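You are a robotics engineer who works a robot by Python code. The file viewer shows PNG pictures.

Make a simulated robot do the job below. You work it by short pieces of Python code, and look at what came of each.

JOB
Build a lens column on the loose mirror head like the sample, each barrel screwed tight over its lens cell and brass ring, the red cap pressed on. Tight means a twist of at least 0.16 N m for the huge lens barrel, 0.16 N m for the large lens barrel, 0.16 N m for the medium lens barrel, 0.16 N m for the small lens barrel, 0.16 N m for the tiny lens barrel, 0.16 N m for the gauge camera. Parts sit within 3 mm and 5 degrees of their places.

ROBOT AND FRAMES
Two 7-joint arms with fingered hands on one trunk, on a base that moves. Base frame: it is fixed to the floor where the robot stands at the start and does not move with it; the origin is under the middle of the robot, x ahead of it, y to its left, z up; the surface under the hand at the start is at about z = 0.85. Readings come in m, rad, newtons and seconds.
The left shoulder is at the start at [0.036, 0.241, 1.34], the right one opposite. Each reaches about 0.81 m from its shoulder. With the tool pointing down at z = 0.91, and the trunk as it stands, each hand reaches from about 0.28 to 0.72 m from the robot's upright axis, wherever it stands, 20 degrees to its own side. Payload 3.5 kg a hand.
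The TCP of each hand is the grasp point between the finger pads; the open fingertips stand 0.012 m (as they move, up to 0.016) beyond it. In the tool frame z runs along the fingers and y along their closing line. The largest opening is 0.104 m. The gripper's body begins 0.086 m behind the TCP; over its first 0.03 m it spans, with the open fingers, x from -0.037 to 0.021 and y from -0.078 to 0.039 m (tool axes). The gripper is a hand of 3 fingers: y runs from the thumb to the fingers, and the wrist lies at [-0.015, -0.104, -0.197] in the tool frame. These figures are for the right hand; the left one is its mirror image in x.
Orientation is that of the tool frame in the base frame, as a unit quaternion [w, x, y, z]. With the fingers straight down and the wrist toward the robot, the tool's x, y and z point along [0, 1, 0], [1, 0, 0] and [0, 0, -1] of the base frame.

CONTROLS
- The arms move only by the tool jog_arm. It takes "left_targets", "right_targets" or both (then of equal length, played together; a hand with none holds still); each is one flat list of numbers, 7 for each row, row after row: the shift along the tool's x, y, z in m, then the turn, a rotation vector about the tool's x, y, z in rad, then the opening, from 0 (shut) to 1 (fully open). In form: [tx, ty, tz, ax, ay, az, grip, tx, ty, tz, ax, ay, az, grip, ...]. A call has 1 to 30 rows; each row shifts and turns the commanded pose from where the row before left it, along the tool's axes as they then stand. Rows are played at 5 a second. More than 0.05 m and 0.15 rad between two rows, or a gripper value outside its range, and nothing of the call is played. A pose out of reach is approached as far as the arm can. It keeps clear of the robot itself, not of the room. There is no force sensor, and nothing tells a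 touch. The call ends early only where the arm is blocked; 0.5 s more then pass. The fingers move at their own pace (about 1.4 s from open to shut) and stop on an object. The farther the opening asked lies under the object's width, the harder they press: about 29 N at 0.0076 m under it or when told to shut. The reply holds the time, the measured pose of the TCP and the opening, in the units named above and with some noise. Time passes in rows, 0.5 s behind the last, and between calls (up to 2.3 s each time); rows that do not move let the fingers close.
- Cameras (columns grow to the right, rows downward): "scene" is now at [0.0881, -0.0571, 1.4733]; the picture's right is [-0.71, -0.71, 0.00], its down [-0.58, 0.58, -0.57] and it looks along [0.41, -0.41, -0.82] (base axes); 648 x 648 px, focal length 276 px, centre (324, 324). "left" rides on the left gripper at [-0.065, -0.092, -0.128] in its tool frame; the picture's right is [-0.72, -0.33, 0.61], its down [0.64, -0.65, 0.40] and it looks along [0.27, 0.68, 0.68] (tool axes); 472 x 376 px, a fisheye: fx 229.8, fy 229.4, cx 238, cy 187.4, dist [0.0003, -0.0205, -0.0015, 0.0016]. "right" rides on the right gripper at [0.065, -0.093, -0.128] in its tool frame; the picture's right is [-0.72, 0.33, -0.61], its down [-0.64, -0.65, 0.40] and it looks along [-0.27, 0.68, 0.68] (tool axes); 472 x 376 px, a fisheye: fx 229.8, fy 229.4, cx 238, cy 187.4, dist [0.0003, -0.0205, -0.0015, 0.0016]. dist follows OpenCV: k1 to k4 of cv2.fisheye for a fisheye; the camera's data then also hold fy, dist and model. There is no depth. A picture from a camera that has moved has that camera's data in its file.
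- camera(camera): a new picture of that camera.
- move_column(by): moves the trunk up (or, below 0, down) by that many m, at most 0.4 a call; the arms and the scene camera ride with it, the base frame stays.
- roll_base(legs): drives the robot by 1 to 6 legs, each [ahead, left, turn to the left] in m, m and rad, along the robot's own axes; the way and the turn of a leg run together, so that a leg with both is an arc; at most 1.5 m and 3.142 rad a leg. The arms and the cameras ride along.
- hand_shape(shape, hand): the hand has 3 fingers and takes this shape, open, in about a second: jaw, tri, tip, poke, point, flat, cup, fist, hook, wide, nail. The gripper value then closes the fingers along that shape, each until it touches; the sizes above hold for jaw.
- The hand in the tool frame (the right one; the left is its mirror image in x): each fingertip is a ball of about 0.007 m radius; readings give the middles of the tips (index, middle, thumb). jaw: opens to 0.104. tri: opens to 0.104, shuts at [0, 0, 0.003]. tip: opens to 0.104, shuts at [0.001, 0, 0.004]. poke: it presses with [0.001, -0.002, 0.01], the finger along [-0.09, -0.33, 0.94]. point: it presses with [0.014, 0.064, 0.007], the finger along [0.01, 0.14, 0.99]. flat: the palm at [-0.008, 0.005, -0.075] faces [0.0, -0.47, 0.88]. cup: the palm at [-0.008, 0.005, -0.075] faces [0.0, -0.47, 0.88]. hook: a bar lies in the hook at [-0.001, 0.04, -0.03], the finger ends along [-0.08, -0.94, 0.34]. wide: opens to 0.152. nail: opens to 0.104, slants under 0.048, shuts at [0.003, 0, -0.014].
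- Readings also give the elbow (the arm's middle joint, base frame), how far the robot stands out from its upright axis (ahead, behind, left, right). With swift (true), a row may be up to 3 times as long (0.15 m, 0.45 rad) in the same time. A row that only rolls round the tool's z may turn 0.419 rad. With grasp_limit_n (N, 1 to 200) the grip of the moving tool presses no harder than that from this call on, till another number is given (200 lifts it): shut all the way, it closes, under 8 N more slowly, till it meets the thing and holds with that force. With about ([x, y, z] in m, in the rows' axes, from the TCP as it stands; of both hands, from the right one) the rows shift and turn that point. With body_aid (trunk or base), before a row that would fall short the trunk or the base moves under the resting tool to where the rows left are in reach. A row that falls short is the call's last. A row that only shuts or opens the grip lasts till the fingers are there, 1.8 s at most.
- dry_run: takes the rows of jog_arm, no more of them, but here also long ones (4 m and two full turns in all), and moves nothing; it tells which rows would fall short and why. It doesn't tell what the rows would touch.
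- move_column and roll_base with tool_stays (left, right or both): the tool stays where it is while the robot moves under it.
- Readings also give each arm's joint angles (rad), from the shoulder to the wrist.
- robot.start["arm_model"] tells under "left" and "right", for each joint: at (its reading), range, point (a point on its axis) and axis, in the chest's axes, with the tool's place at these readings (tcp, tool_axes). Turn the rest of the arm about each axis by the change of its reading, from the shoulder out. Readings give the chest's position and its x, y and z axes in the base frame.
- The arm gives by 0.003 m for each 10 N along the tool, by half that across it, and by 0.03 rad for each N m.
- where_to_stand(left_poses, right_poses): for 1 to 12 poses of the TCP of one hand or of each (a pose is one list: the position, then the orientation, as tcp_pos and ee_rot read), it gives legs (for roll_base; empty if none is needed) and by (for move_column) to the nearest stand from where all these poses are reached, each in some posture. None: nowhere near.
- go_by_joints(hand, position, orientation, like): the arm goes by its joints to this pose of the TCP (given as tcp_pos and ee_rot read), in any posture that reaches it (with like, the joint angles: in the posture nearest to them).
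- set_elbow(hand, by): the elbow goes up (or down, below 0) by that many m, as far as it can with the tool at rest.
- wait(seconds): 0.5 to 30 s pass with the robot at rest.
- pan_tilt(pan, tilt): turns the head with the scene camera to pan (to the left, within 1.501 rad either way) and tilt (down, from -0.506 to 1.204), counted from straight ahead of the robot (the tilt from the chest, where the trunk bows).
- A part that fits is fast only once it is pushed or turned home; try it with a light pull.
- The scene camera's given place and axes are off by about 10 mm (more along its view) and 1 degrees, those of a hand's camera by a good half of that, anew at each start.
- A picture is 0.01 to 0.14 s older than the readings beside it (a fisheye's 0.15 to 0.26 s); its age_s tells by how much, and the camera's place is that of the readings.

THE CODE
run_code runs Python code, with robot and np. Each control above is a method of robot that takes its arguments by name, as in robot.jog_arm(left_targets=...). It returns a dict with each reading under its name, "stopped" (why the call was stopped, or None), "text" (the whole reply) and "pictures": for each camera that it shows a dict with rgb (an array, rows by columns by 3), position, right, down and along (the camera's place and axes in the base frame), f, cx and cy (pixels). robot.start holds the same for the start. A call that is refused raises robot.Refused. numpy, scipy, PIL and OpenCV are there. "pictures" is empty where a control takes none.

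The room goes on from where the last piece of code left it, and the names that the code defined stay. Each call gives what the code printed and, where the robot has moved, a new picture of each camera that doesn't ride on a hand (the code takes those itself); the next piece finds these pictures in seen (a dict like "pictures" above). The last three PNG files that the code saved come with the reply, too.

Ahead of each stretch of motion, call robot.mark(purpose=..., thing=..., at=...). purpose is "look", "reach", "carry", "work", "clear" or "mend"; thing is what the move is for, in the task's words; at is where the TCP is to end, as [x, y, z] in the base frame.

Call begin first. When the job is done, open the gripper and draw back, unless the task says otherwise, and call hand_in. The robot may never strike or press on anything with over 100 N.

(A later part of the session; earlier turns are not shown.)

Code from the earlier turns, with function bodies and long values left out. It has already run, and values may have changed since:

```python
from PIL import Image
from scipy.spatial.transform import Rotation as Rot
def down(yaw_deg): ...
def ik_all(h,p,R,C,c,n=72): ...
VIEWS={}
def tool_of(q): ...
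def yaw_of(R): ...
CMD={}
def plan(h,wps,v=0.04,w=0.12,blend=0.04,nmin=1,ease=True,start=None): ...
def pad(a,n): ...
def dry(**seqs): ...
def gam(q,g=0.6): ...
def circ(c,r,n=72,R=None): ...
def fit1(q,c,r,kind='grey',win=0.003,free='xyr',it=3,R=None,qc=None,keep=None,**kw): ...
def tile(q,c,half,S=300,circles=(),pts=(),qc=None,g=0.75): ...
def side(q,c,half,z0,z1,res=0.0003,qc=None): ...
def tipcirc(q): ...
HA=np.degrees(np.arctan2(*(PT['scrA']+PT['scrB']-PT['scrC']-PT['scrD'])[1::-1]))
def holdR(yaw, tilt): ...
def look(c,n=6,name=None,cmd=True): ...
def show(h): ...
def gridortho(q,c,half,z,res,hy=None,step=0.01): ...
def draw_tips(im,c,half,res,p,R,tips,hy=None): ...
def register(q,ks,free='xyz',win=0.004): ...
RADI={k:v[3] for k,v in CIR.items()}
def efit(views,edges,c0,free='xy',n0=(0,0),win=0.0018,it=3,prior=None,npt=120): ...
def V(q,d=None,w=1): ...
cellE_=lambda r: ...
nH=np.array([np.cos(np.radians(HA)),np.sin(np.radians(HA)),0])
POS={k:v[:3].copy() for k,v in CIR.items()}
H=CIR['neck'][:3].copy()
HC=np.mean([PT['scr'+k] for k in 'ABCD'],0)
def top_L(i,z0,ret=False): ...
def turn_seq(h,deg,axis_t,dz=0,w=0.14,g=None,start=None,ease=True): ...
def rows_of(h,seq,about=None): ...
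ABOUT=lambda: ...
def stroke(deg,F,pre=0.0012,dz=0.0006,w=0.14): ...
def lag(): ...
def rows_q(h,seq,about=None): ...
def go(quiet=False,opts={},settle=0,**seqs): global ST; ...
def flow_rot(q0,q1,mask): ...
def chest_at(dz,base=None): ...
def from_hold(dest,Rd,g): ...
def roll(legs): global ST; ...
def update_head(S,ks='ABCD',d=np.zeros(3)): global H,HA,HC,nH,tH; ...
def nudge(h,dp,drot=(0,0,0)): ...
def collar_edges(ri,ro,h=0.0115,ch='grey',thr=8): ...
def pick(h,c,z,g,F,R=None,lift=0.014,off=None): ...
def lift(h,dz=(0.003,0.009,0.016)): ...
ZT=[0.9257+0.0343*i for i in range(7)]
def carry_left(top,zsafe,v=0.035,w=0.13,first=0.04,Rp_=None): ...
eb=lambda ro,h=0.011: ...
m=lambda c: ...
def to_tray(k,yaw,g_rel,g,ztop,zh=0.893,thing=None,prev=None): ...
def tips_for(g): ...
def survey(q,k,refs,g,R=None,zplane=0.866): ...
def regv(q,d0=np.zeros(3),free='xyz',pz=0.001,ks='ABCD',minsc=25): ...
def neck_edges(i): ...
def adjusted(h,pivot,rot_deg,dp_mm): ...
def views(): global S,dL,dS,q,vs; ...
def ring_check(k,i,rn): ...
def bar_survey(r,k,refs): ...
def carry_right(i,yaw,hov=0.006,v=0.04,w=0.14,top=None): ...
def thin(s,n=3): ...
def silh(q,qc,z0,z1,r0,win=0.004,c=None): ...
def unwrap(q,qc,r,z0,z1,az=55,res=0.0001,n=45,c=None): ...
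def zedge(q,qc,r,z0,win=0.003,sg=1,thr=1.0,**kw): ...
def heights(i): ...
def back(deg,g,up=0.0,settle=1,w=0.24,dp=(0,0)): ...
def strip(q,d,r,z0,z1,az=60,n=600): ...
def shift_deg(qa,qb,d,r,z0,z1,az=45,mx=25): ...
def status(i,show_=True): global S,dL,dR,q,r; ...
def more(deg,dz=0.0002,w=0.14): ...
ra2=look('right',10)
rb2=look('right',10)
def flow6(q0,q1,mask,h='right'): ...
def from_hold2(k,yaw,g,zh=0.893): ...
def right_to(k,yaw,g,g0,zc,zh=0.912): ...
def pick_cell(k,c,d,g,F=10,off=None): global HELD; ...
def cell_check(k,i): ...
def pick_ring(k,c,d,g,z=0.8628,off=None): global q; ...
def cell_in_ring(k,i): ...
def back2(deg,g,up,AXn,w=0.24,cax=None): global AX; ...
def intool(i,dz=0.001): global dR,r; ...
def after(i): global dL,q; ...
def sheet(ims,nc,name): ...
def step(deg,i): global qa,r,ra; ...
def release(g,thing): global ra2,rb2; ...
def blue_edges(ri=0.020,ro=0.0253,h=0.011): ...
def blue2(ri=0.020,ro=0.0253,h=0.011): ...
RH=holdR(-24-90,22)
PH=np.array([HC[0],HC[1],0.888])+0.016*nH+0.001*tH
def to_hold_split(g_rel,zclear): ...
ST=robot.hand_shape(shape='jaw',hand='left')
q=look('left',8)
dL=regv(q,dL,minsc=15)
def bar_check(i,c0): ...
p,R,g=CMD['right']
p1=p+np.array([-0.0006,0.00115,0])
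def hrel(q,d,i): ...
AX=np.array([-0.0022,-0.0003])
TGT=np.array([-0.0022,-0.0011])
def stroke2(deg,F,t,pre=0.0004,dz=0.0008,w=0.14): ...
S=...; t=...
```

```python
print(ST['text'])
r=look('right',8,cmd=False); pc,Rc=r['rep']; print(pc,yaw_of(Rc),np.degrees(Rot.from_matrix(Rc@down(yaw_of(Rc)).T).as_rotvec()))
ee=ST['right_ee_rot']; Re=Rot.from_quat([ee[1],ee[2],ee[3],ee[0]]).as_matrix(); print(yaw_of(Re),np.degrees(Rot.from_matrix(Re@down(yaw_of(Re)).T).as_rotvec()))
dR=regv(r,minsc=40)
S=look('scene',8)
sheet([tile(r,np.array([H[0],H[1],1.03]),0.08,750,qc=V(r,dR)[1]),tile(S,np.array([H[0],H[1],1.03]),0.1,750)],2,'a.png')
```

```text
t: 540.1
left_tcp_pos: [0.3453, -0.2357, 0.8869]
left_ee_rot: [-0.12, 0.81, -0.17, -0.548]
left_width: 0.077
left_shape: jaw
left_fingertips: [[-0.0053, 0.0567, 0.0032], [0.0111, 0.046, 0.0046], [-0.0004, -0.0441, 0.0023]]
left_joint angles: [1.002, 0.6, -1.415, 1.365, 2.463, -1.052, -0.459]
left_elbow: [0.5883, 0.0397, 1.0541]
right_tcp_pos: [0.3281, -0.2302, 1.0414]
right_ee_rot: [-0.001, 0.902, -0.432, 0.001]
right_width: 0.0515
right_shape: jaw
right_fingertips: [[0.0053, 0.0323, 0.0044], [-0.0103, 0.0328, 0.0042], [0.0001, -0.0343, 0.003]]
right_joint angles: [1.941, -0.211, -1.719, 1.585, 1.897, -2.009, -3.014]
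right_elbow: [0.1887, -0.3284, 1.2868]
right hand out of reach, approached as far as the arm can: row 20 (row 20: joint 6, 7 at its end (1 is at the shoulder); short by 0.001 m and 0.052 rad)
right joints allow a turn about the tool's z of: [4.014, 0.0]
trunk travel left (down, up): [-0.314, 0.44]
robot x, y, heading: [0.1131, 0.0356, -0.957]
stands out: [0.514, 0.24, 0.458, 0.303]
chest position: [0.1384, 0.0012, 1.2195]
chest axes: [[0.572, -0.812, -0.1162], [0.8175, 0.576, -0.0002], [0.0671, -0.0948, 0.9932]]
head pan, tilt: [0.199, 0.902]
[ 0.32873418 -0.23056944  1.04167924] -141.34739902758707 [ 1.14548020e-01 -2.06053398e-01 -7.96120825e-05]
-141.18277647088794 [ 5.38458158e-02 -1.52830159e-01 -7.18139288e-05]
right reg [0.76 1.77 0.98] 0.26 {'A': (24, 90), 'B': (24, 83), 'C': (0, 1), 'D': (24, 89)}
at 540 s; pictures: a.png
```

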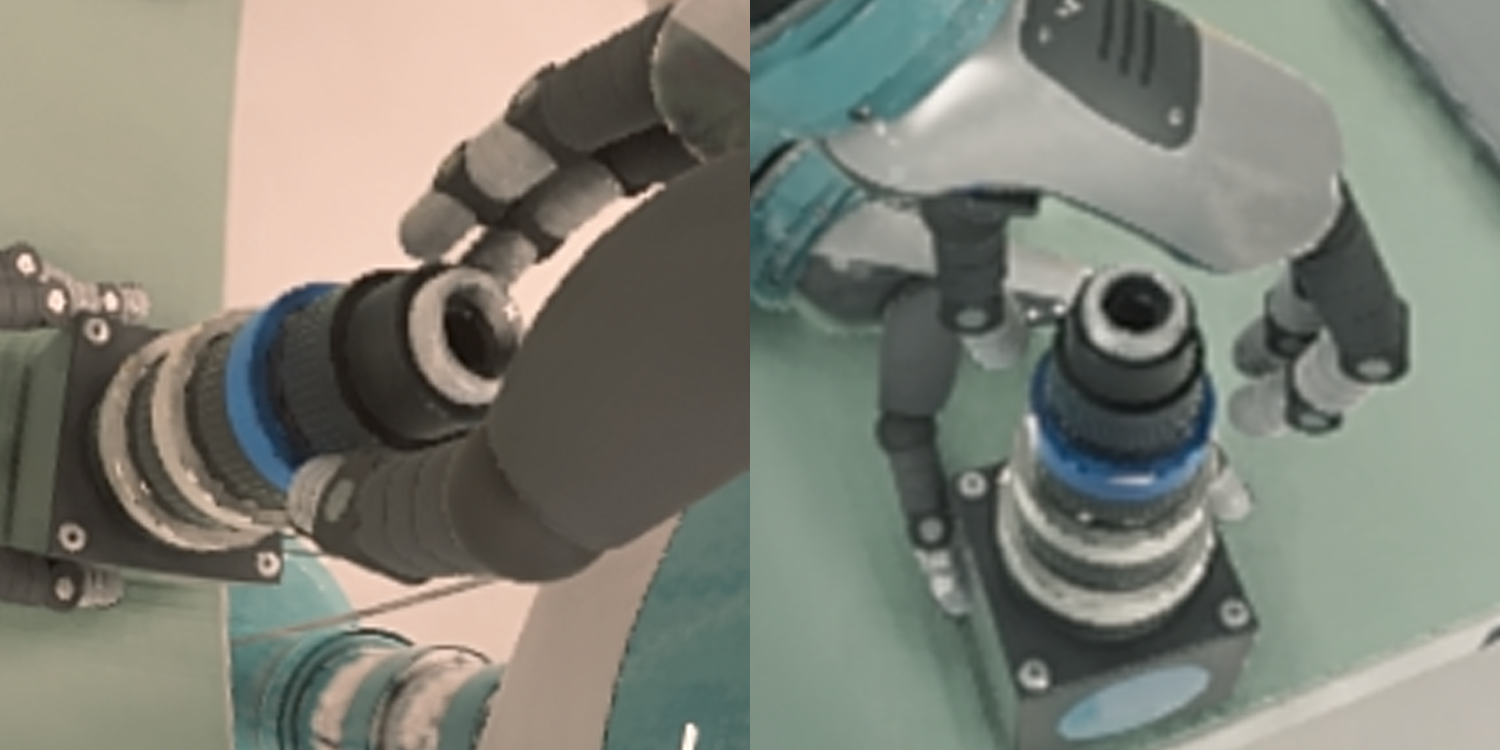

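```python
print(robot.dry_run(right_targets=[0,0,0,0,0,0,0.5])['text'].split('\n')[0])
print(robot.dry_run(right_targets=[0,0,0,0,0,0.03,0.5])['text'].split('\n')[0])
class Short(Exception): pass
def go(quiet=False,opts={},settle=0,**seqs):
    global ST
    n=max(len(s) for s in seqs.values()); seqs={h:pad(s,n) for h,s in seqs.items()}
    for i in range(0,n,28):
        rq={h:rows_q(h,s[i:i+28],opts.get('about')) for h,s in seqs.items()}; last=i+28>=n
        r=robot.jog_arm(**{h+'_targets':v[0]+([0.0]*6+[v[0][-1]])*(min(settle,30-len(v[0])//7) if last else 0) for h,v in rq.items()},**opts); ST=r
        for h,v in rq.items(): CMD[h]=v[1]
        extra=[l for l in r['text'].split('\n') if not l.startswith(('t:','left_','right_','trunk','robot x','stands','chest','head','left joints allow','right joints allow'))]
        if r['stopped'] or extra:
            print(r['text']); raise Short(str(r['stopped'])+str(extra))
    if not quiet:
        for h in seqs: show(h)
    return True
CMD['right']=[np.array([0.3286,-0.2301,1.0418]),down(-141.0),0.5]
t=intool(3,0.001)
for deg in (175,230,310):
    print(deg,end=' '); dry(right=turn_seq('right',-deg,AX,0,w=0.2,ease=False))
```

```text
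every row is in reach
every row is in reach
right reg [0.16 2.09 1.05] 0.37 {'A': (24, 91), 'B': (24, 83), 'C': (0, 0), 'D': (24, 89)}
in tool [ -2.2  -1.7 -23.2] 85 0.28 cmd axis-H [-0.2  1.6]
175 16 rows: every row is in reach
230 21 rows: every row is in reach
310 28 rows: right hand would fall short: row 22, 23, 24, 25, 26, 27, 28 (row 22: joint 1, 5 at its end (1 is at the shoulder); short by 0.002 m and 0.244 rad; another posture of the arm reaches the last pose; with body_aid the robot looks for a place from which the rows are in reach)
at 540 s; pictures: scene
```

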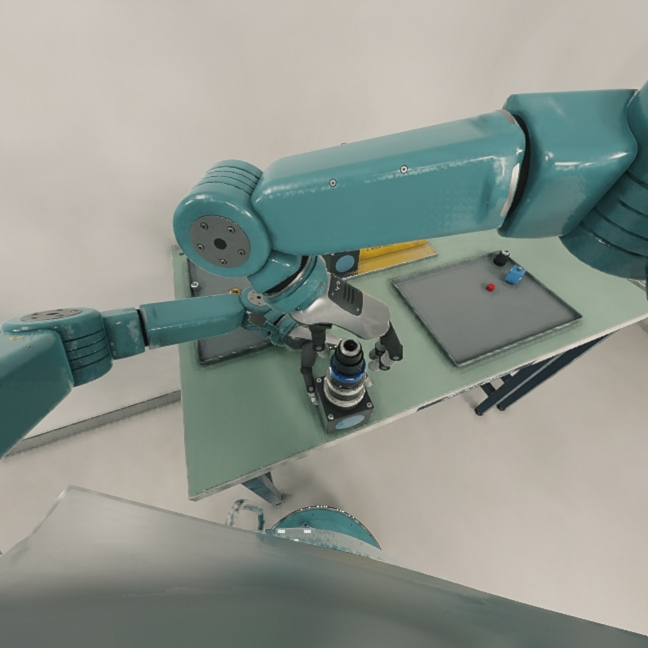

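```python
qref=look('left',8)
p,R,g=CMD['right']; s=[(p,R,0.0),(p-[0,0,0.0004],R,0.0)]; tt=turn_seq('right',-175,AX,-0.0005,start=list(s[-1]))
s+=[(a+np.array([0.0005,0.0009,0])*min(1,(j+1)/8),b,g_) for j,(a,b,g_) in enumerate(tt)]
dry(right=s)
go(right=s,opts=dict(grasp_limit_n=18),settle=1)
ok=after(3)
if ok:
    back2(161,0.5,0.0004,[-0.0021,-0.0004]); S=look('scene',8); update_head(S,'ACD'); t=intool(3,0.0005); qref=look('left',8); print(ST['right_joint angles'])
```

```text
25 rows: every row is in reach
right t 546.8 cmd [ 0.3269 -0.2256  1.0409] read-cmd [-0.6  0.1 -0.7] cam-cmd [ 1.  -0.4 -1.7] rot [ 0.32 -0.33 -0.81] yaw 43.2 w 0.0307
   tips [[0.0065, 0.0207, 0.0041], [-0.0105, 0.0213, 0.0041], [0.0005, -0.0251, 0.0029]] q [2.166, 0.408, -2.011, 2.07, 2.108, -0.541, -0.375] elb [0.0241, -0.4207, 1.3369]
left reg [ 1.45 -0.11  1.09] 0.27 {'A': (24, 35), 'B': (18, 53), 'C': (0, 2), 'D': (15, 19)}
skirt foot nan (0, 0) collar2 foot -1.54 (45, np.float64(0.14)) diff nan
left turn (array([ 0.032,  0.069, -0.065]), 39, 49)
barrel in hand [ -5.2   0.6 -21.6] 81 0.28
head [ 0.3275 -0.2294  0.9215] yaw -25.9 ['A', 'C', 'D'] res 0.24
right reg [-0.02  2.01  1.11] 0.25 {'A': (24, 99), 'B': (24, 95), 'C': (0, 7), 'D': (24, 27)}
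in tool [ -2.8  -0.4 -23.2] 94 0.23 cmd axis-H [0.6 2. ]
[1.923, -0.211, -1.721, 1.492, 2.002, -2.009, -2.836]
at 551 s; pictures: scene
```

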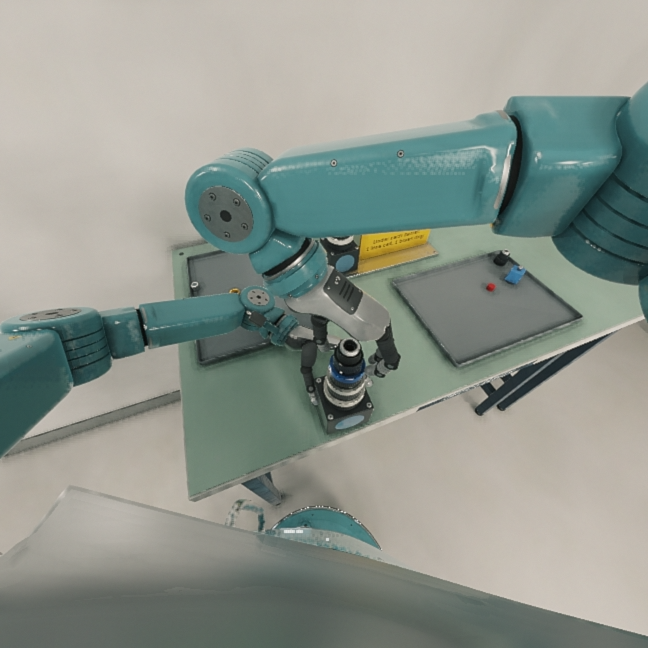

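```python
q=qref; dL=regv(q,dL,minsc=15); hrel(q,dL,3)
stroke2(135,18,t,dz=0.0004)
ok=after(3); r=look('right',8)
sheet([tile(r,CMD['right'][0],0.05,600),side(q,H,0.06,ZT[3]-0.05,ZT[3]+0.07,0.0002,qc=V(q,dL)[1])],2,'a.png')
```

```text
left reg [ 1.57 -0.52  1.13] 0.26 {'A': (24, 37), 'B': (18, 58), 'C': (0, 1), 'D': (14, 17)}
skirt foot nan (0, 0) collar2 foot -1.50 (45, np.float64(0.15)) diff nan
right t 557.2 cmd [ 0.3254 -0.226   1.0405] read-cmd [ 1.8  0.6 -1.6] cam-cmd [ 1.1 -0.5 -0.2] rot [ 0.1  -0.38 -0.59] yaw 69.4 w 0.0296
   tips [[0.0061, 0.0211, 0.0035], [-0.0115, 0.0222, 0.0033], [-0.0012, -0.0246, 0.0031]] q [1.925, 0.377, -1.78, 1.861, 2.267, -0.944, -0.939] elb [0.0469, -0.4301, 1.2811]
left reg [ 1.35 -0.55  1.09] 0.3 {'A': (24, 45), 'B': (18, 62), 'C': (0, 2), 'D': (15, 18)}
skirt foot nan (0, 0) collar2 foot -1.52 (45, np.float64(0.12)) diff nan
left turn (array([-0.021, -0.056, -0.079]), 34, 42)
barrel in hand [ -5.1   0.8 -21.6] 80 0.29
at 557 s; pictures: scene, a.png
```

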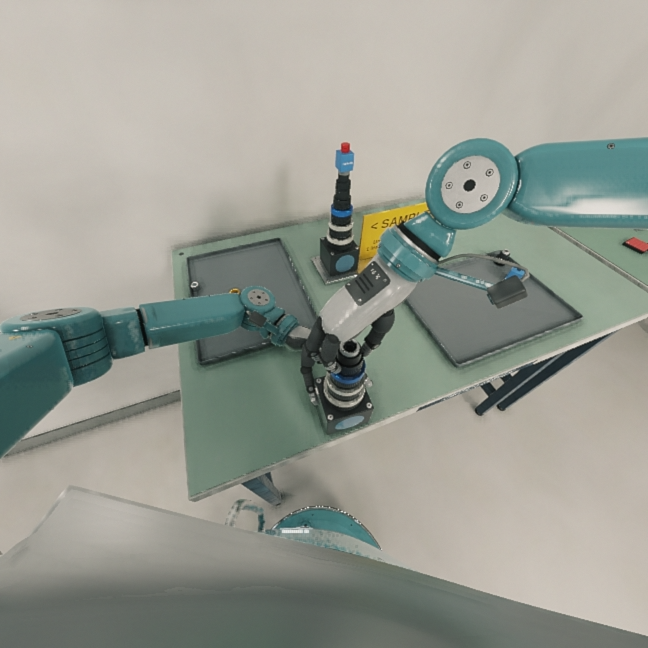

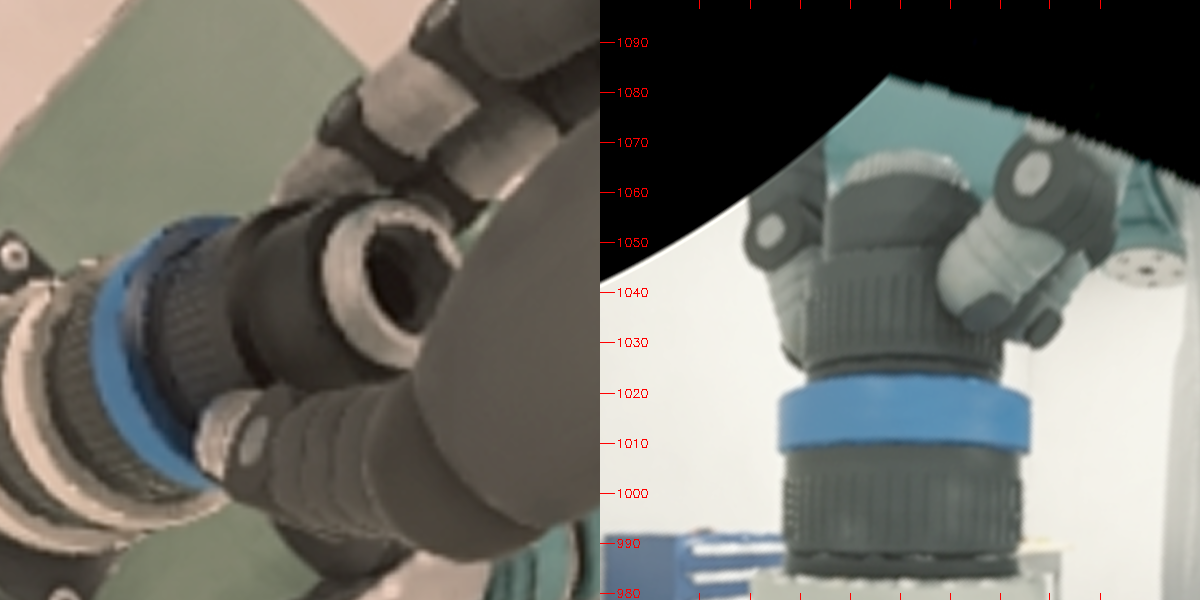

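```python
AX=np.array([-0.004,0.0003]); step(12,3)
```

```text
right t 558.5 cmd [ 0.3257 -0.2253  1.0405] read-cmd [ 1.2 -0.3 -1.7] cam-cmd [ 0.7 -1.  -1.1] rot [ 0.16 -0.26 -0.24] yaw 57.8 w 0.0298
   tips [[0.0061, 0.0211, 0.0035], [-0.0121, 0.0207, 0.0042], [-0.0017, -0.0262, 0.0032]] q [1.997, 0.412, -1.859, 1.957, 2.199, -0.773, -0.709] elb [0.0349, -0.4346, 1.2998]
left reg [ 1.43 -0.62  1.12] 0.35 {'A': (23, 34), 'B': (17, 62), 'C': (0, 1), 'D': (15, 20)}
skirt foot nan (0, 0) collar2 foot -1.49 (45, np.float64(0.12)) diff nan
left turn (array([-0.059, -0.   , -0.135]), 34, 42)
barrel in hand [ -5.3   0.1 -21.6] 83 0.22
at 559 s; pictures: scene, a.png
```

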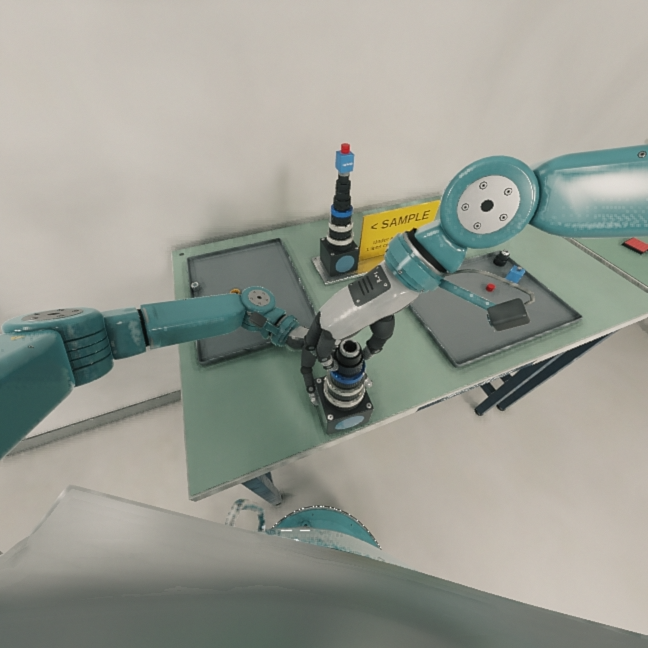

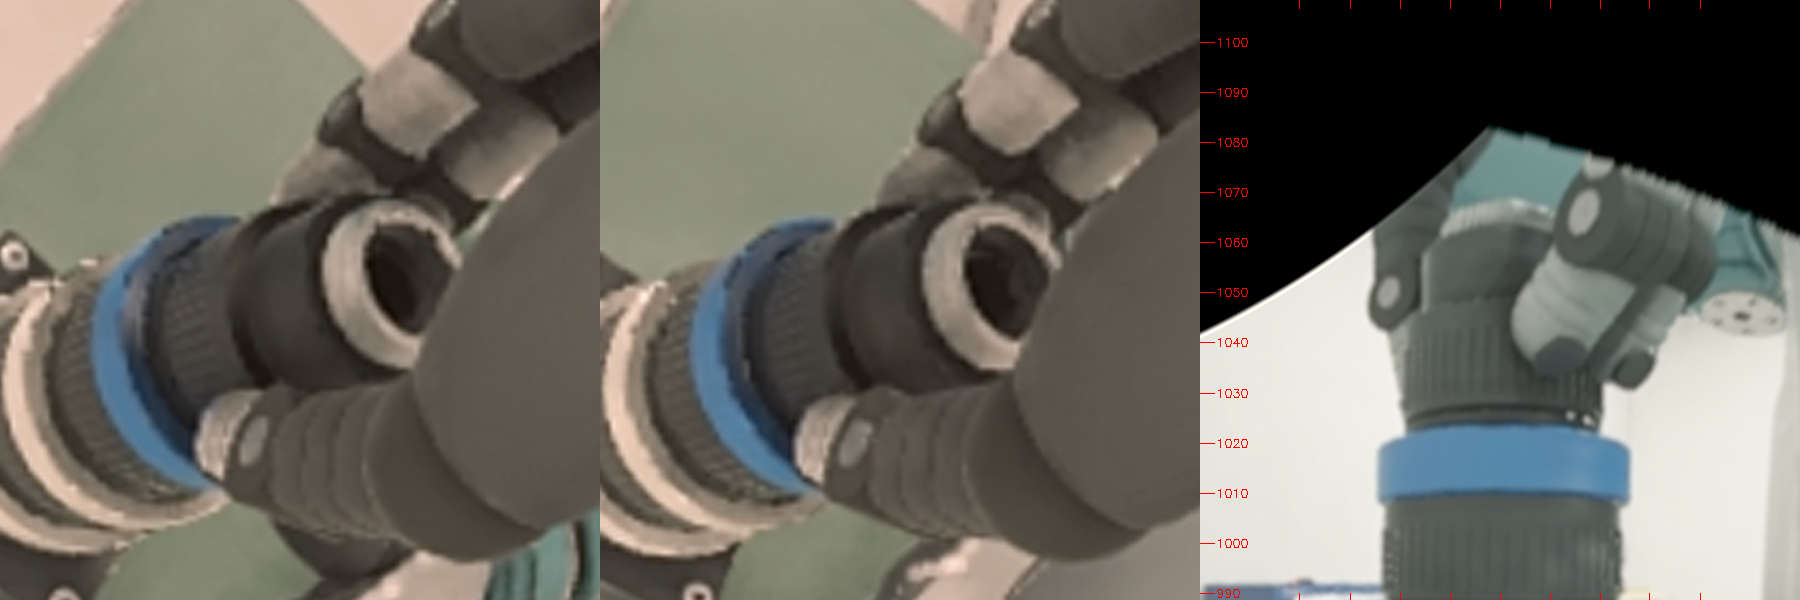

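```python
step(10,3)
```

```text
right t 560.0 cmd [ 0.3262 -0.2247  1.0405] read-cmd [ 0.9 -0.4 -1.7] cam-cmd [ 0.6  0.1 -0.3] rot [ 0.06 -0.25  0.04] yaw 48.0 w 0.0299
   tips [[0.0061, 0.0211, 0.0035], [-0.0113, 0.0217, 0.0049], [-0.0017, -0.0262, 0.0032]] q [2.093, 0.415, -1.953, 2.035, 2.126, -0.62, -0.483] elb [0.0249, -0.4287, 1.3252]
left reg [ 1.59 -0.49  1.22] 0.33 {'A': (24, 39), 'B': (16, 58), 'C': (0, 1), 'D': (14, 17)}
skirt foot nan (0, 0) collar2 foot -1.61 (45, np.float64(0.12)) diff nan
left turn (array([-0.08 , -0.035, -0.259]), 36, 42)
barrel in hand [ -5.5   0.5 -21.6] 85 0.26
at 560 s; pictures: scene, a.png
```

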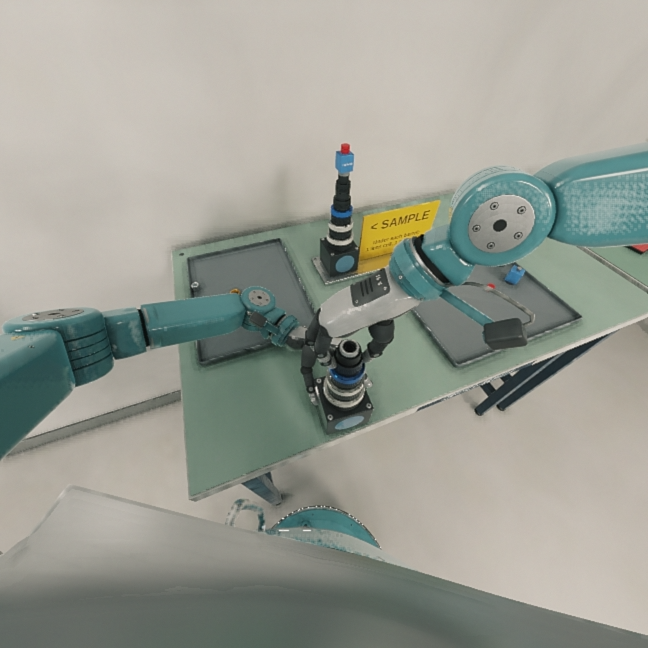

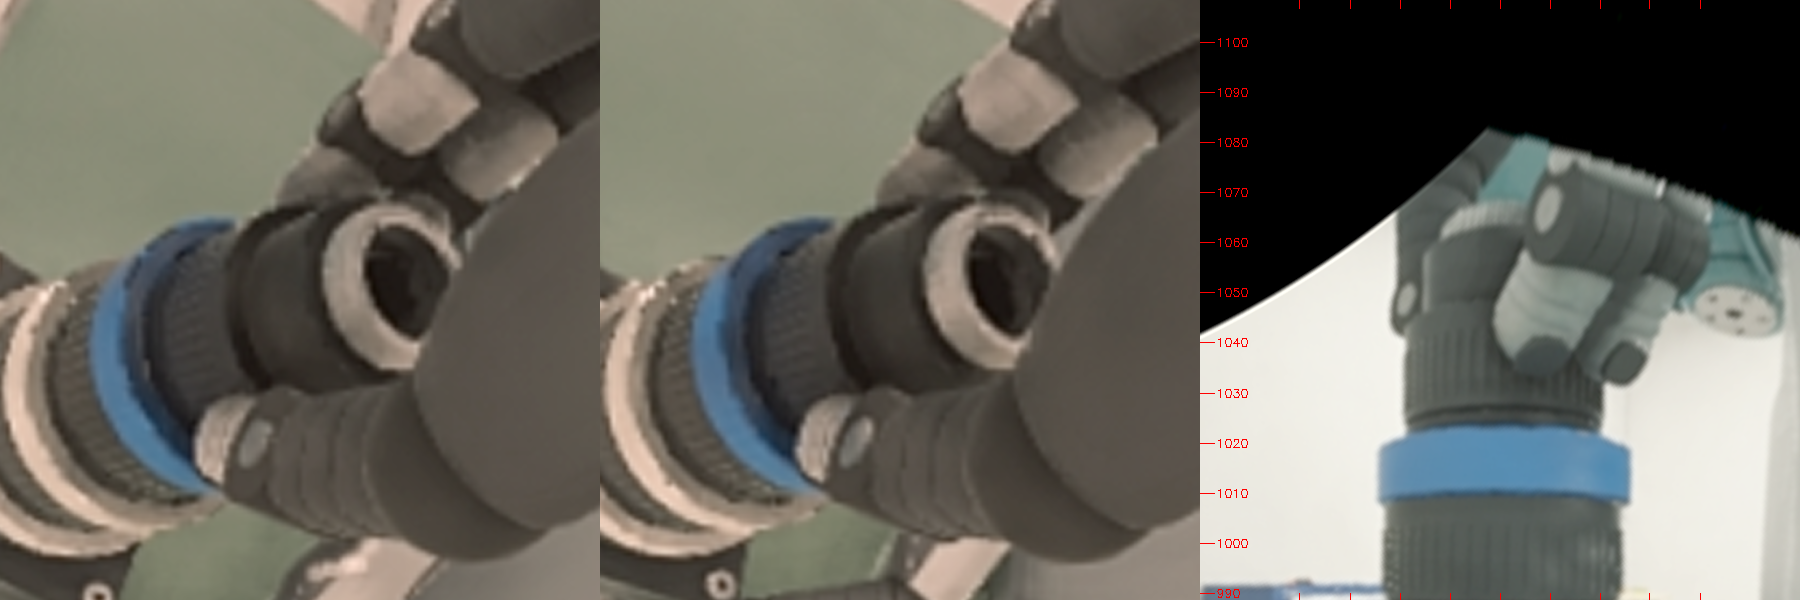

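```python
step(7,3)
release(0.52,"small lens barrel")
Image.fromarray(np.hstack([gam(ra2)['rgb'],gam(rb2)['rgb']])).resize((1888,752),Image.BICUBIC).save('a.png')
```

```text
right t 561.1 cmd [ 0.3265 -0.2244  1.0405] read-cmd [ 1.4 -0.3 -0.6] cam-cmd [ 1.6 -0.2 -0.8] rot [-0.02 -0.42  0.07] yaw 41.1 w 0.0299
   tips [[0.0061, 0.0211, 0.0035], [-0.0113, 0.0217, 0.0049], [-0.0013, -0.0242, 0.0035]] q [2.173, 0.403, -2.028, 2.089, 2.047, -0.51, -0.288] elb [0.024, -0.4181, 1.3438]
left reg [ 1.31 -0.62  1.07] 0.37 {'A': (24, 36), 'B': (17, 58), 'C': (0, 2), 'D': (15, 20)}
skirt foot -1.35 (4, np.float64(0.05)) collar2 foot -1.48 (45, np.float64(0.12)) diff 0.13
left turn (array([-0.067, -0.035, -0.332]), 34, 42)
barrel in hand [ -5.2   0.6 -21.6] 83 0.29
right t 562.9 cmd [ 0.3265 -0.2244  1.0405] read-cmd [ 0.4  0.1 -0.6] cam-cmd [ 0.8 -0.9 -0.3] rot [ 0.04 -0.44 -0.52] yaw 40.5 w 0.0535
   tips [[0.0064, 0.0345, 0.0041], [-0.0111, 0.0339, 0.0042], [-0.0004, -0.0353, 0.0026]] q [2.178, 0.401, -2.035, 2.093, 2.042, -0.499, -0.274] elb [0.0248, -0.4179, 1.3438]
left (array([0.045, 0.057, 0.155]), 39, 45)
at 563 s; pictures: scene, a.png
```

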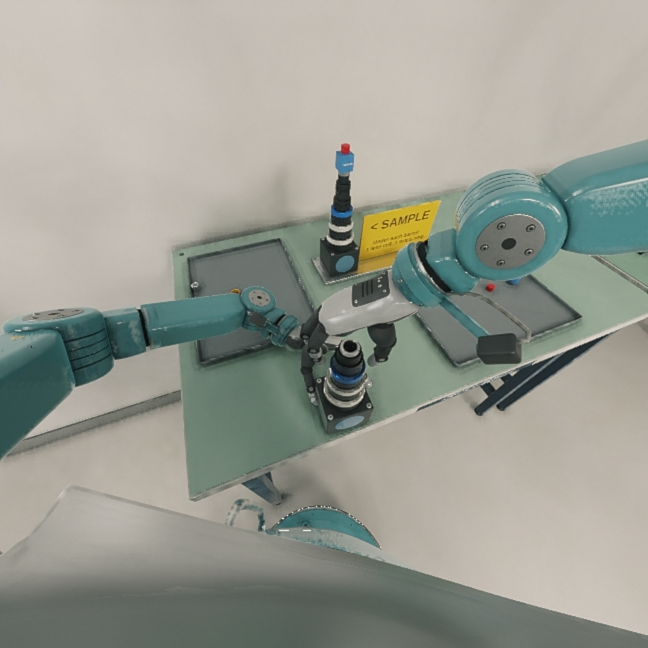

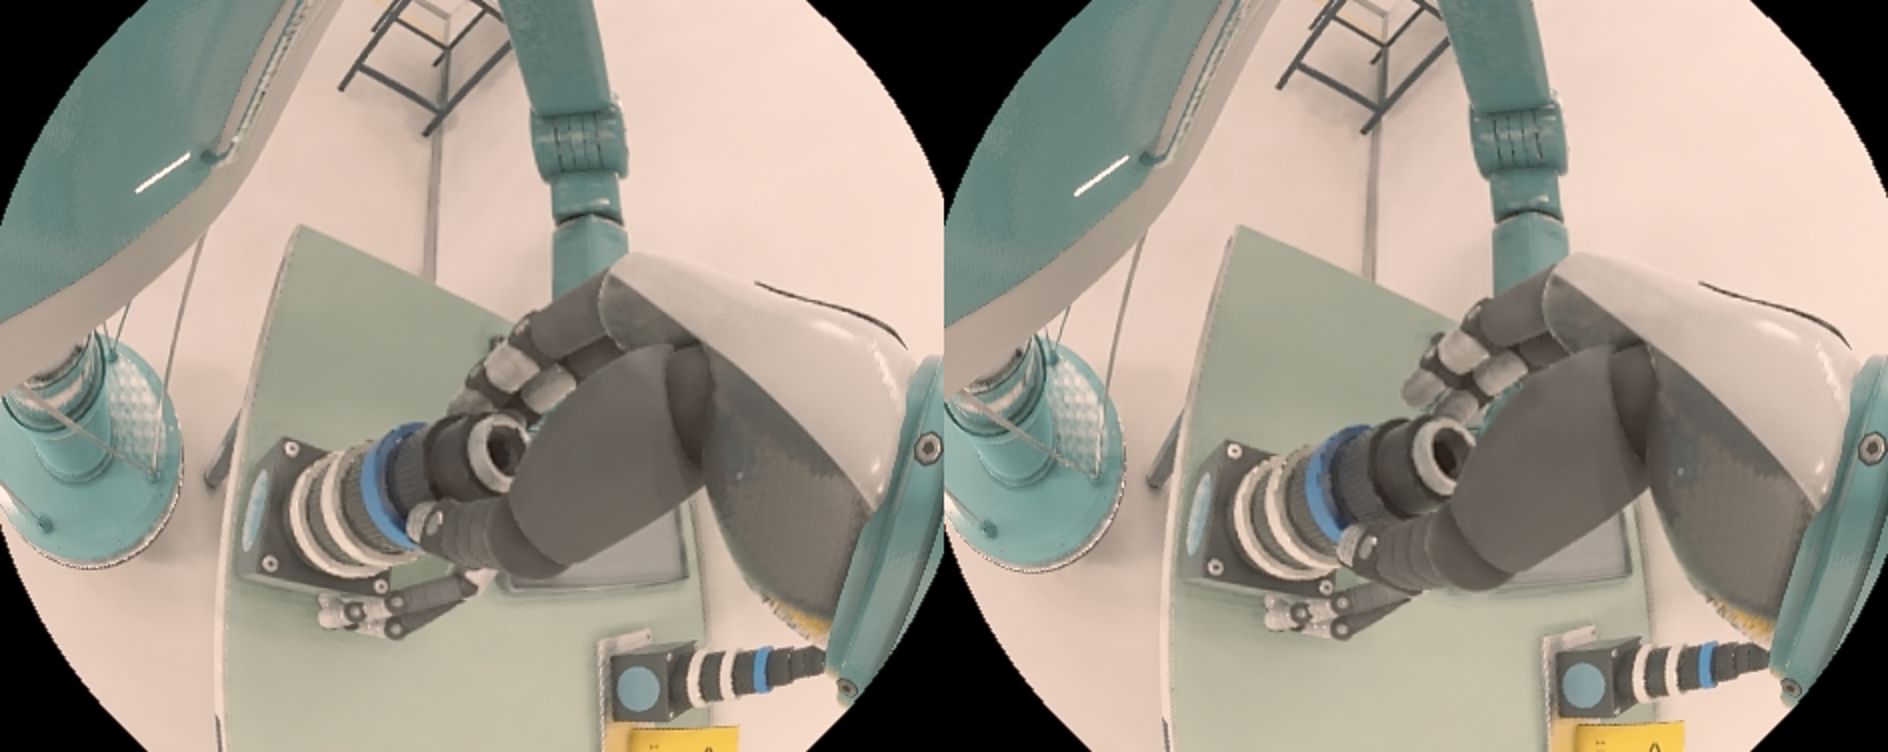

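```python
mR=np.zeros((376,472),bool); mR[2:75,165:250]=1; mR[312:374,295:400]=1; mR[105:125,135:165]=1; mR[280:300,250:350]=1
x=flow6(ra2,rb2,mR); print('twist %.2f'%(-x[2]/0.03))
mf=np.zeros((376,472),bool); mf[2:75,165:250]=1; print(flow_rot(ra2,rb2,mf))
# far parts, from the pictures taken over the white collar
r40=VIEWS['R40']; d40=np.array([0.0039,0.0033,0])
for k in ('barE','cam','cap'): print(k,POS[k])
ims=[gridortho(r40,POS['barE']+d40,0.05,z,0.000167) for z in (0.866,0.8557)]+[tile(r40,(POS['barE']+POS['cam'])/2+d40,0.07,600)]
sheet(ims,3,'a.png')
cS=np.array([0.28,-0.79,0.866]); Image.fromarray(gridortho(r40,cS+d40,0.11,0.866,0.00025)).save('b.png')
```

```text
turn [ 0.24 -0.09 -0.71] +-0.02 shift [ 1.7 -1.3 -1.3] 60 / 83
twist 0.42
(array([ 0.123, -0.102, -0.785]), 15, 17)
barE [ 0.31563593 -0.85043403  0.89045412]
cam [ 0.26095928 -0.79667301  0.90257019]
cap [ 0.28402223 -0.72762336  0.86764866]
at 563 s; pictures: a.png, b.png
```

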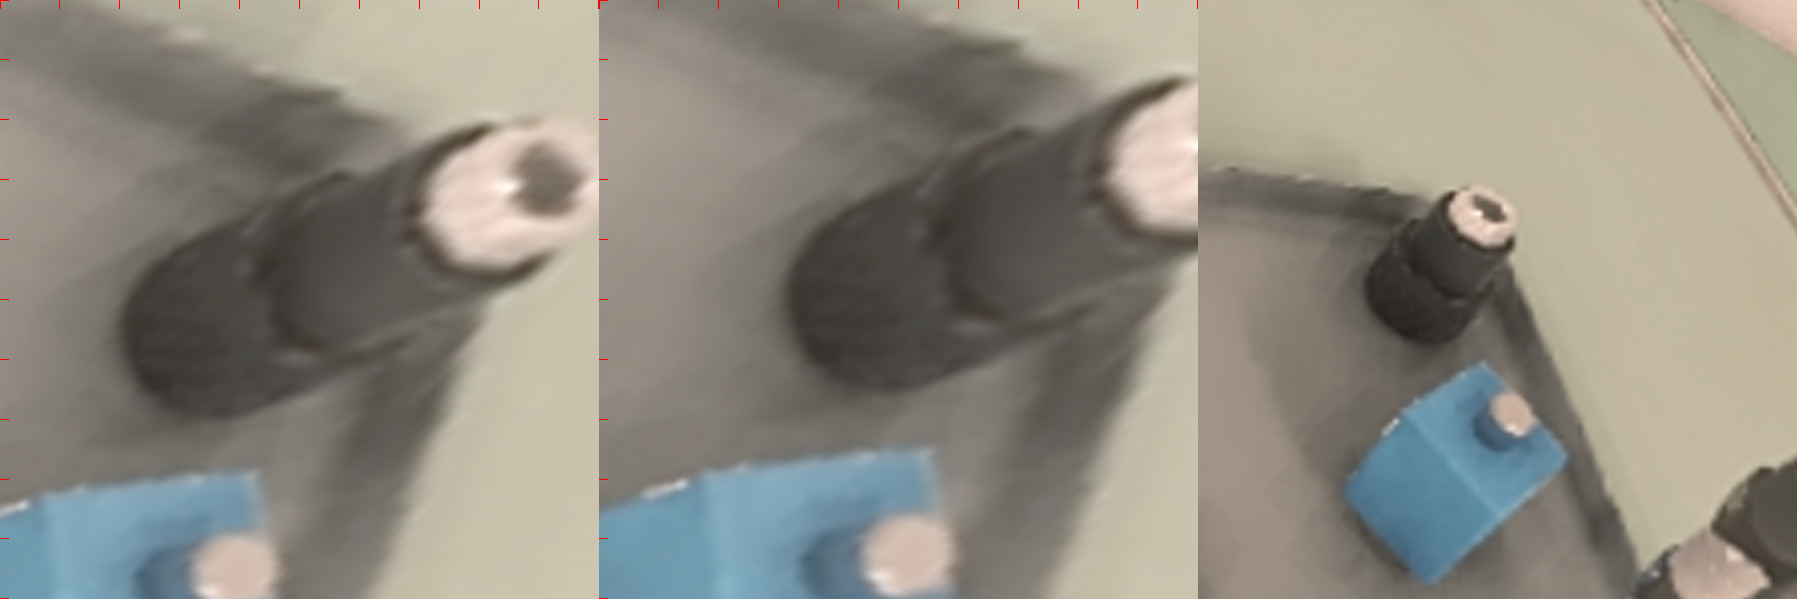

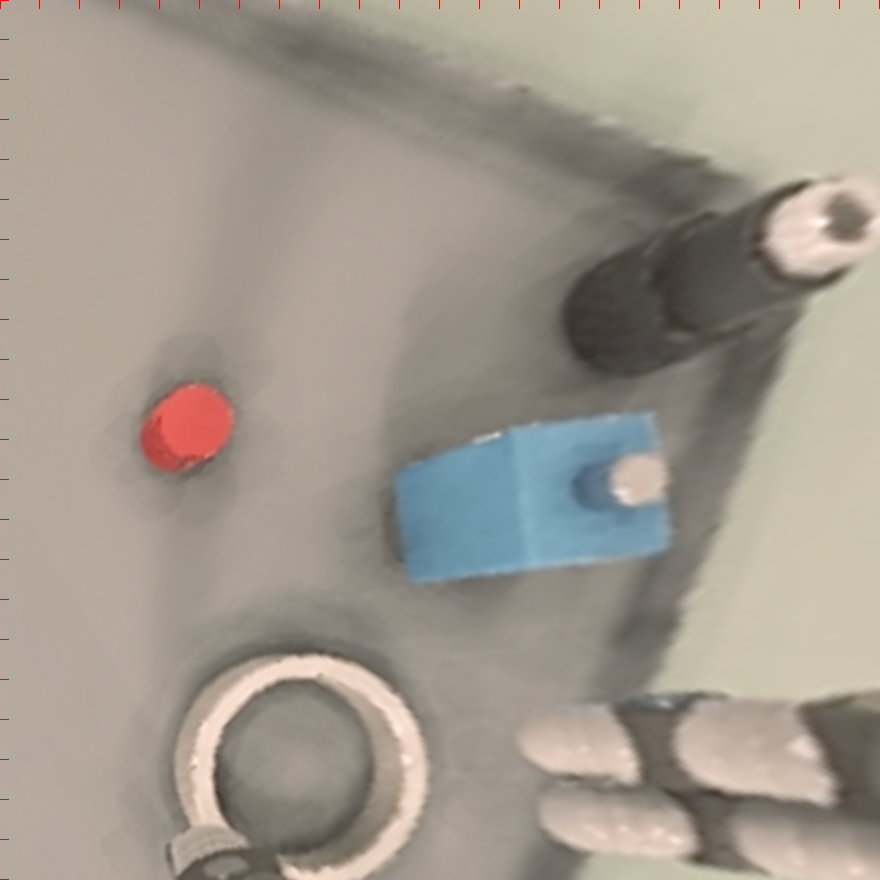

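```python
def marg(h,p,R,C,c,sg=-1):
    r_=ik_all(h,p,R,C,c,72)
    if r_ is None: return -1,0
    Q,m,El,W=r_
    body=lambda P:(np.abs(P[...,1])<0.21)&(P[...,0]<0.17)&(P[...,0]>-0.2)
    if body(W): return -0.5,0
    ok=(np.sign(Q[:,5])==sg)&(Q[:,1]<1.6)&(El[:,2]<0.12)&~body(El)
    if not ok.any(): return -0.2,0
    i=np.flatnonzero(ok)[np.argmax(m[ok])]; return m[i],Q[i]
b0=np.array(ST['robot x, y, heading']); tt=np.array([-0.375,-0.927]); nn=np.array([0.927,-0.375]); res=[]
for dt in (0.0,0.06,0.10,0.14,0.18):
  for hd in (-55,-47,-40,-32,-25):
    for dz in (-0.12,-0.06,0.0):
        b=np.r_[b0[:2]+dt*tt,np.radians(hd)]; C,cc=chest_at(dz,tuple(b))
        mE=max((marg('right',np.r_[POS['barE'][:2],0.884],down(y),C,cc)[0],y) for y in (-80,-65,-50,-35))
        if mE[0]<0.25: continue
        mc=marg('right',np.r_[POS['cam'][:2],0.875],down(-87),C,cc)[0]; mh=marg('left',PH,RH,C,cc)[0]
        rng=[''.join('#' if (lambda a:a[0]>0.12 and abs(a[1][5])>0.4)(marg('right',np.r_[H[:2],z],down(y),C,cc)) else '.' for y in range(-90,211,15)) for z in (1.078,1.12)]
        print(dt,hd,dz,'barE %.2f@%d cam %.2f hold %.2f'%(mE[0],mE[1],mc,mh),*rng)
```

```text
0.06 -32 -0.12 barE 0.47@-65 cam 0.97 hold 0.55 ..........#########.. .........#########...
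0.06 -25 -0.12 barE 0.76@-80 cam 1.01 hold 0.32 ...........#########. ..........#########..
0.1 -40 -0.12 barE 0.45@-65 cam 0.91 hold 0.63 .......############.. ......###########....
0.1 -32 -0.12 barE 0.83@-65 cam 0.89 hold 0.58 .........##########.. .........#########...
0.1 -32 -0.06 barE 0.40@-65 cam 1.02 hold 0.48 ..#......############ .........############
0.1 -25 -0.12 barE 1.01@-65 cam 0.93 hold 0.48 ...........#########. ..........########...
0.1 -25 -0.06 barE 0.74@-65 cam 1.04 hold -1.00 ..#.......########### ..........###########
0.14 -47 -0.12 barE 0.34@-65 cam 0.85 hold 0.65 .......##########.... .......#########.....
0.14 -40 -0.12 barE 0.79@-65 cam 0.84 hold 0.61 ......#############.. .......###########...
0.14 -32 -0.12 barE 1.05@-65 cam 0.82 hold 0.57 ........###########.. .......###########...
0.14 -32 -0.06 barE 0.77@-65 cam 0.94 hold 0.50 .....#..############# ........############.
0.14 -25 -0.12 barE 1.16@-50 cam 0.81 hold 0.50 ..........##########. .........##########..
0.14 -25 -0.06 barE 0.98@-65 cam 0.93 hold 0.35 ..#.......########### ..........###########
0.14 -25 0.0 barE 0.59@-65 cam 1.06 hold -1.00 ..###....#..######### ..###....############
0.18 -47 -0.12 barE 0.71@-65 cam 0.78 hold 0.62 .......########...... .......########......
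0.18 -40 -0.12 barE 0.99@-65 cam 0.77 hold 0.58 .......##########.... .......##########....
0.18 -40 -0.06 barE 0.68@-65 cam 0.86 hold 0.56 ......###########.... ......###########....
0.18 -32 -0.12 barE 1.16@-50 cam 0.75 hold 0.55 .......############.. .......###########...
0.18 -32 -0.06 barE 0.97@-65 cam 0.86 hold 0.49 ......#############.. ......#############..
0.18 -32 0.0 barE 0.57@-65 cam 0.97 hold -1.00 ..#.###############.. ..#..##############..
0.18 -25 -0.12 barE 1.23@-35 cam 0.74 hold 0.47 .........###########. .......############..
0.18 -25 -0.06 barE 1.15@-65 cam 0.84 hold 0.38 ..#......############ ......#.#############
0.18 -25 0.0 barE 0.84@-65 cam 0.97 hold -1.00 ..########.########## ..###################
at 563 s; pictures: none, as the robot has not moved
```

```python
p,R,g=CMD['right']; pw=np.array([0.29,-0.60,0.99]); dd=np.r_[(pw-p)[:2]/np.linalg.norm((pw-p)[:2]),0]; zc=ZT[4]+0.03
sR=plan('right',[([p[0],p[1],zc],None,None),(np.r_[p[:2],zc+0.003]+0.08*dd,down(25),None),(pw,down(-40),0.42)],v=0.035,blend=0.02)
pl,Rl,_=CMD['left']; w2=(np.array([HC[0],HC[1],0.955])+0.15*nH,holdR(HA-75,58),1.0)
a=plan('left',[(pl-0.055*Rl[:,2],Rl,1.0),w2],v=0.03,w=0.12,blend=0.025,start=[pl,Rl,1.0])
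Rk=down(-22); pk=POS['cellE']-Rk@np.array([0.0,0,0])
b=plan('left',[([pk[0],pk[1],0.92],Rk,0.27),([pk[0],pk[1],0.890],Rk,0.27)],v=0.035,w=0.13,blend=0.02,start=list(w2))
n=len(a); dry(left=a+b,right=sR)
robot.mark(purpose="clear",thing="mirror head",at=[float(v) for v in w2[0]])
go(left=[(pl,Rl,1.0)],quiet=True)
go(left=a,right=sR,quiet=True)
robot.mark(purpose="reach",thing="tiny lens cell",at=[float(pk[0]),float(pk[1]),0.869])
ST=robot.hand_shape(shape='tip',hand='left')
go(left=b,settle=4)
q=look('left',8); S=look('scene',8); update_head(S,'ACD')
d,e=register(q,['ringE','cellE']); c=fit1(q,POS['cellE']+d,RADI['cellE'],'grey',0.003,'xy')[0][:3]; print(np.round(d*1e3,1),e,np.round((c-POS['cellE'])*1e3,1))
tp=q['tips'][[0,2]]
sheet([draw_tips(gridortho(q,c,0.045,0.866+d[2],0.00012),c,0.045,0.00012,c,Rk,tp),tile(q,c+[0,0,.01],0.05,750,circles=tipcirc(q))],2,'a.png')
```

```text
23 rows: every row is in reach
left t 576.2 cmd [ 0.7972 -0.183   0.89  ] read-cmd [0.7 0.4 1.8] cam-cmd [-0.2  1.1  1.3] rot [-0.13 -0.31 -0.  ] yaw -22.0 w 0.0279
   tips [[-0.0002, 0.0207, 0.0044], [0.0084, -0.0033, -0.0474], [0.0002, -0.0219, 0.0032]] q [1.518, 1.047, -1.77, 1.52, 0.817, -0.995, 1.382] elb [0.6472, 0.1233, 1.1824]
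head [ 0.3271 -0.2291  0.9215] yaw -26.2 ['A', 'C', 'D'] res 0.2
[ 0.7 -0.  -0.5] 0.52 [ 0.6  0.9 -0.5]
at 576 s; pictures: scene, a.png
```

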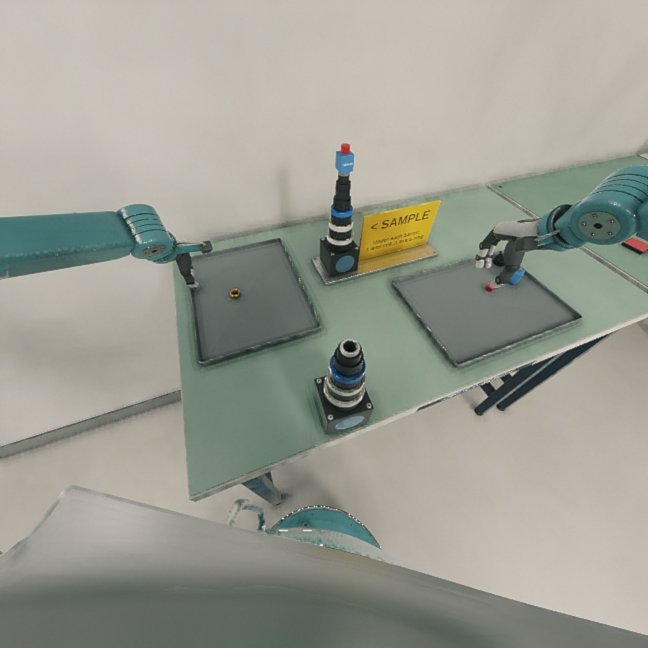

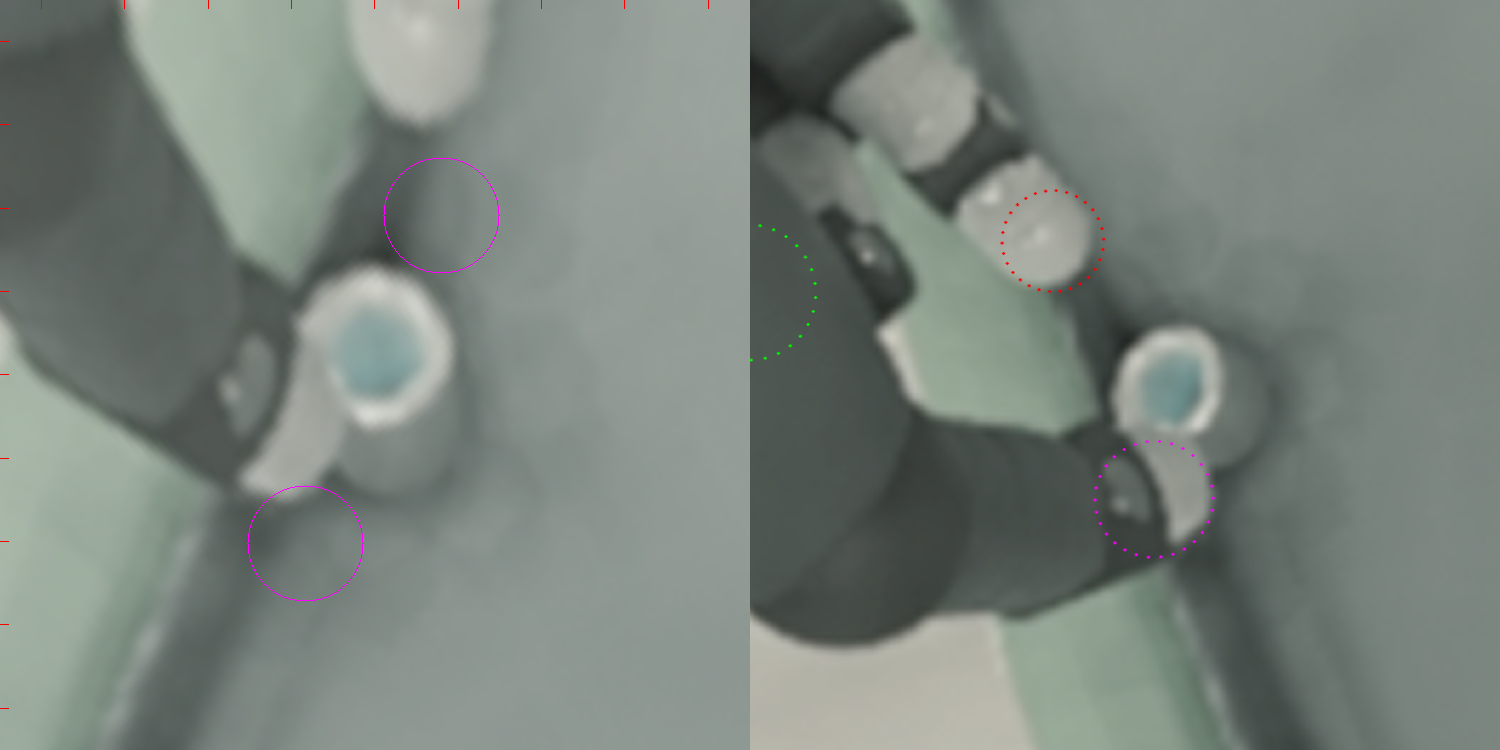

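```python
q0=pick('left',c,0.8684,0.27,8,off=np.array([0.0002,-0.0003,0]))
robot.mark(purpose="carry",thing="tiny lens cell",at=[float(H[0]),float(H[1]),1.074])
q=lift('left',(0.004,0.011,0.02))
for nm,qq in (('floor',q0),('lifted',q)):
    p,R=tool_of(qq); f=efit([V(qq)],cellE_(RADI['cellE']),p+R@np.array([0,0,-0.0004]),'xy',win=0.002); HELD=R.T@(f['c']-p); print(nm,np.round(HELD*1e3,2),f['n'],f['rms'])
sheet([tile(qq,tool_of(qq)[0]-[0,0,.004],0.03,700,circles=[circ(tool_of(qq)[0]+R@HELD,0.0074,30),circ(tool_of(qq)[0]+R@HELD-[0,0,.0135],0.00865,30)]) for qq in (q0,q)],2,'a.png')
```

```text
left t 579.0 cmd [ 0.7979 -0.1824  0.8684] read-cmd [ 0.1 -0.4 -0.9] cam-cmd [-0.9 -0.2 -0.7] rot [-0.07 -0.13  0.02] yaw -22.0 w 0.0146
   tips [[0.0001, 0.013, 0.0044], [0.0082, -0.0031, -0.0541], [0.0002, -0.014, 0.0026]] q [1.468, 1.021, -1.772, 1.475, 0.785, -0.949, 1.408] elb [0.648, 0.1221, 1.1739]
left t 580.1 cmd [ 0.7979 -0.1824  0.8884] read-cmd [0.2 0.4 1. ] cam-cmd [ 0.1  0.5 -0.3] rot [ 0.03 -0.24 -0.09] yaw -22.1 w 0.0146
   tips [[0.0001, 0.013, 0.0044], [0.0084, -0.002, -0.0581], [0.0002, -0.014, 0.0026]] q [1.501, 1.044, -1.752, 1.51, 0.812, -0.991, 1.377] elb [0.6461, 0.1287, 1.1832]
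floor [ 1.72  1.1  -0.4 ] 59 0.2
lifted [ 1.17  1.55 -0.4 ] 59 0.37
at 580 s; pictures: scene, a.png
```

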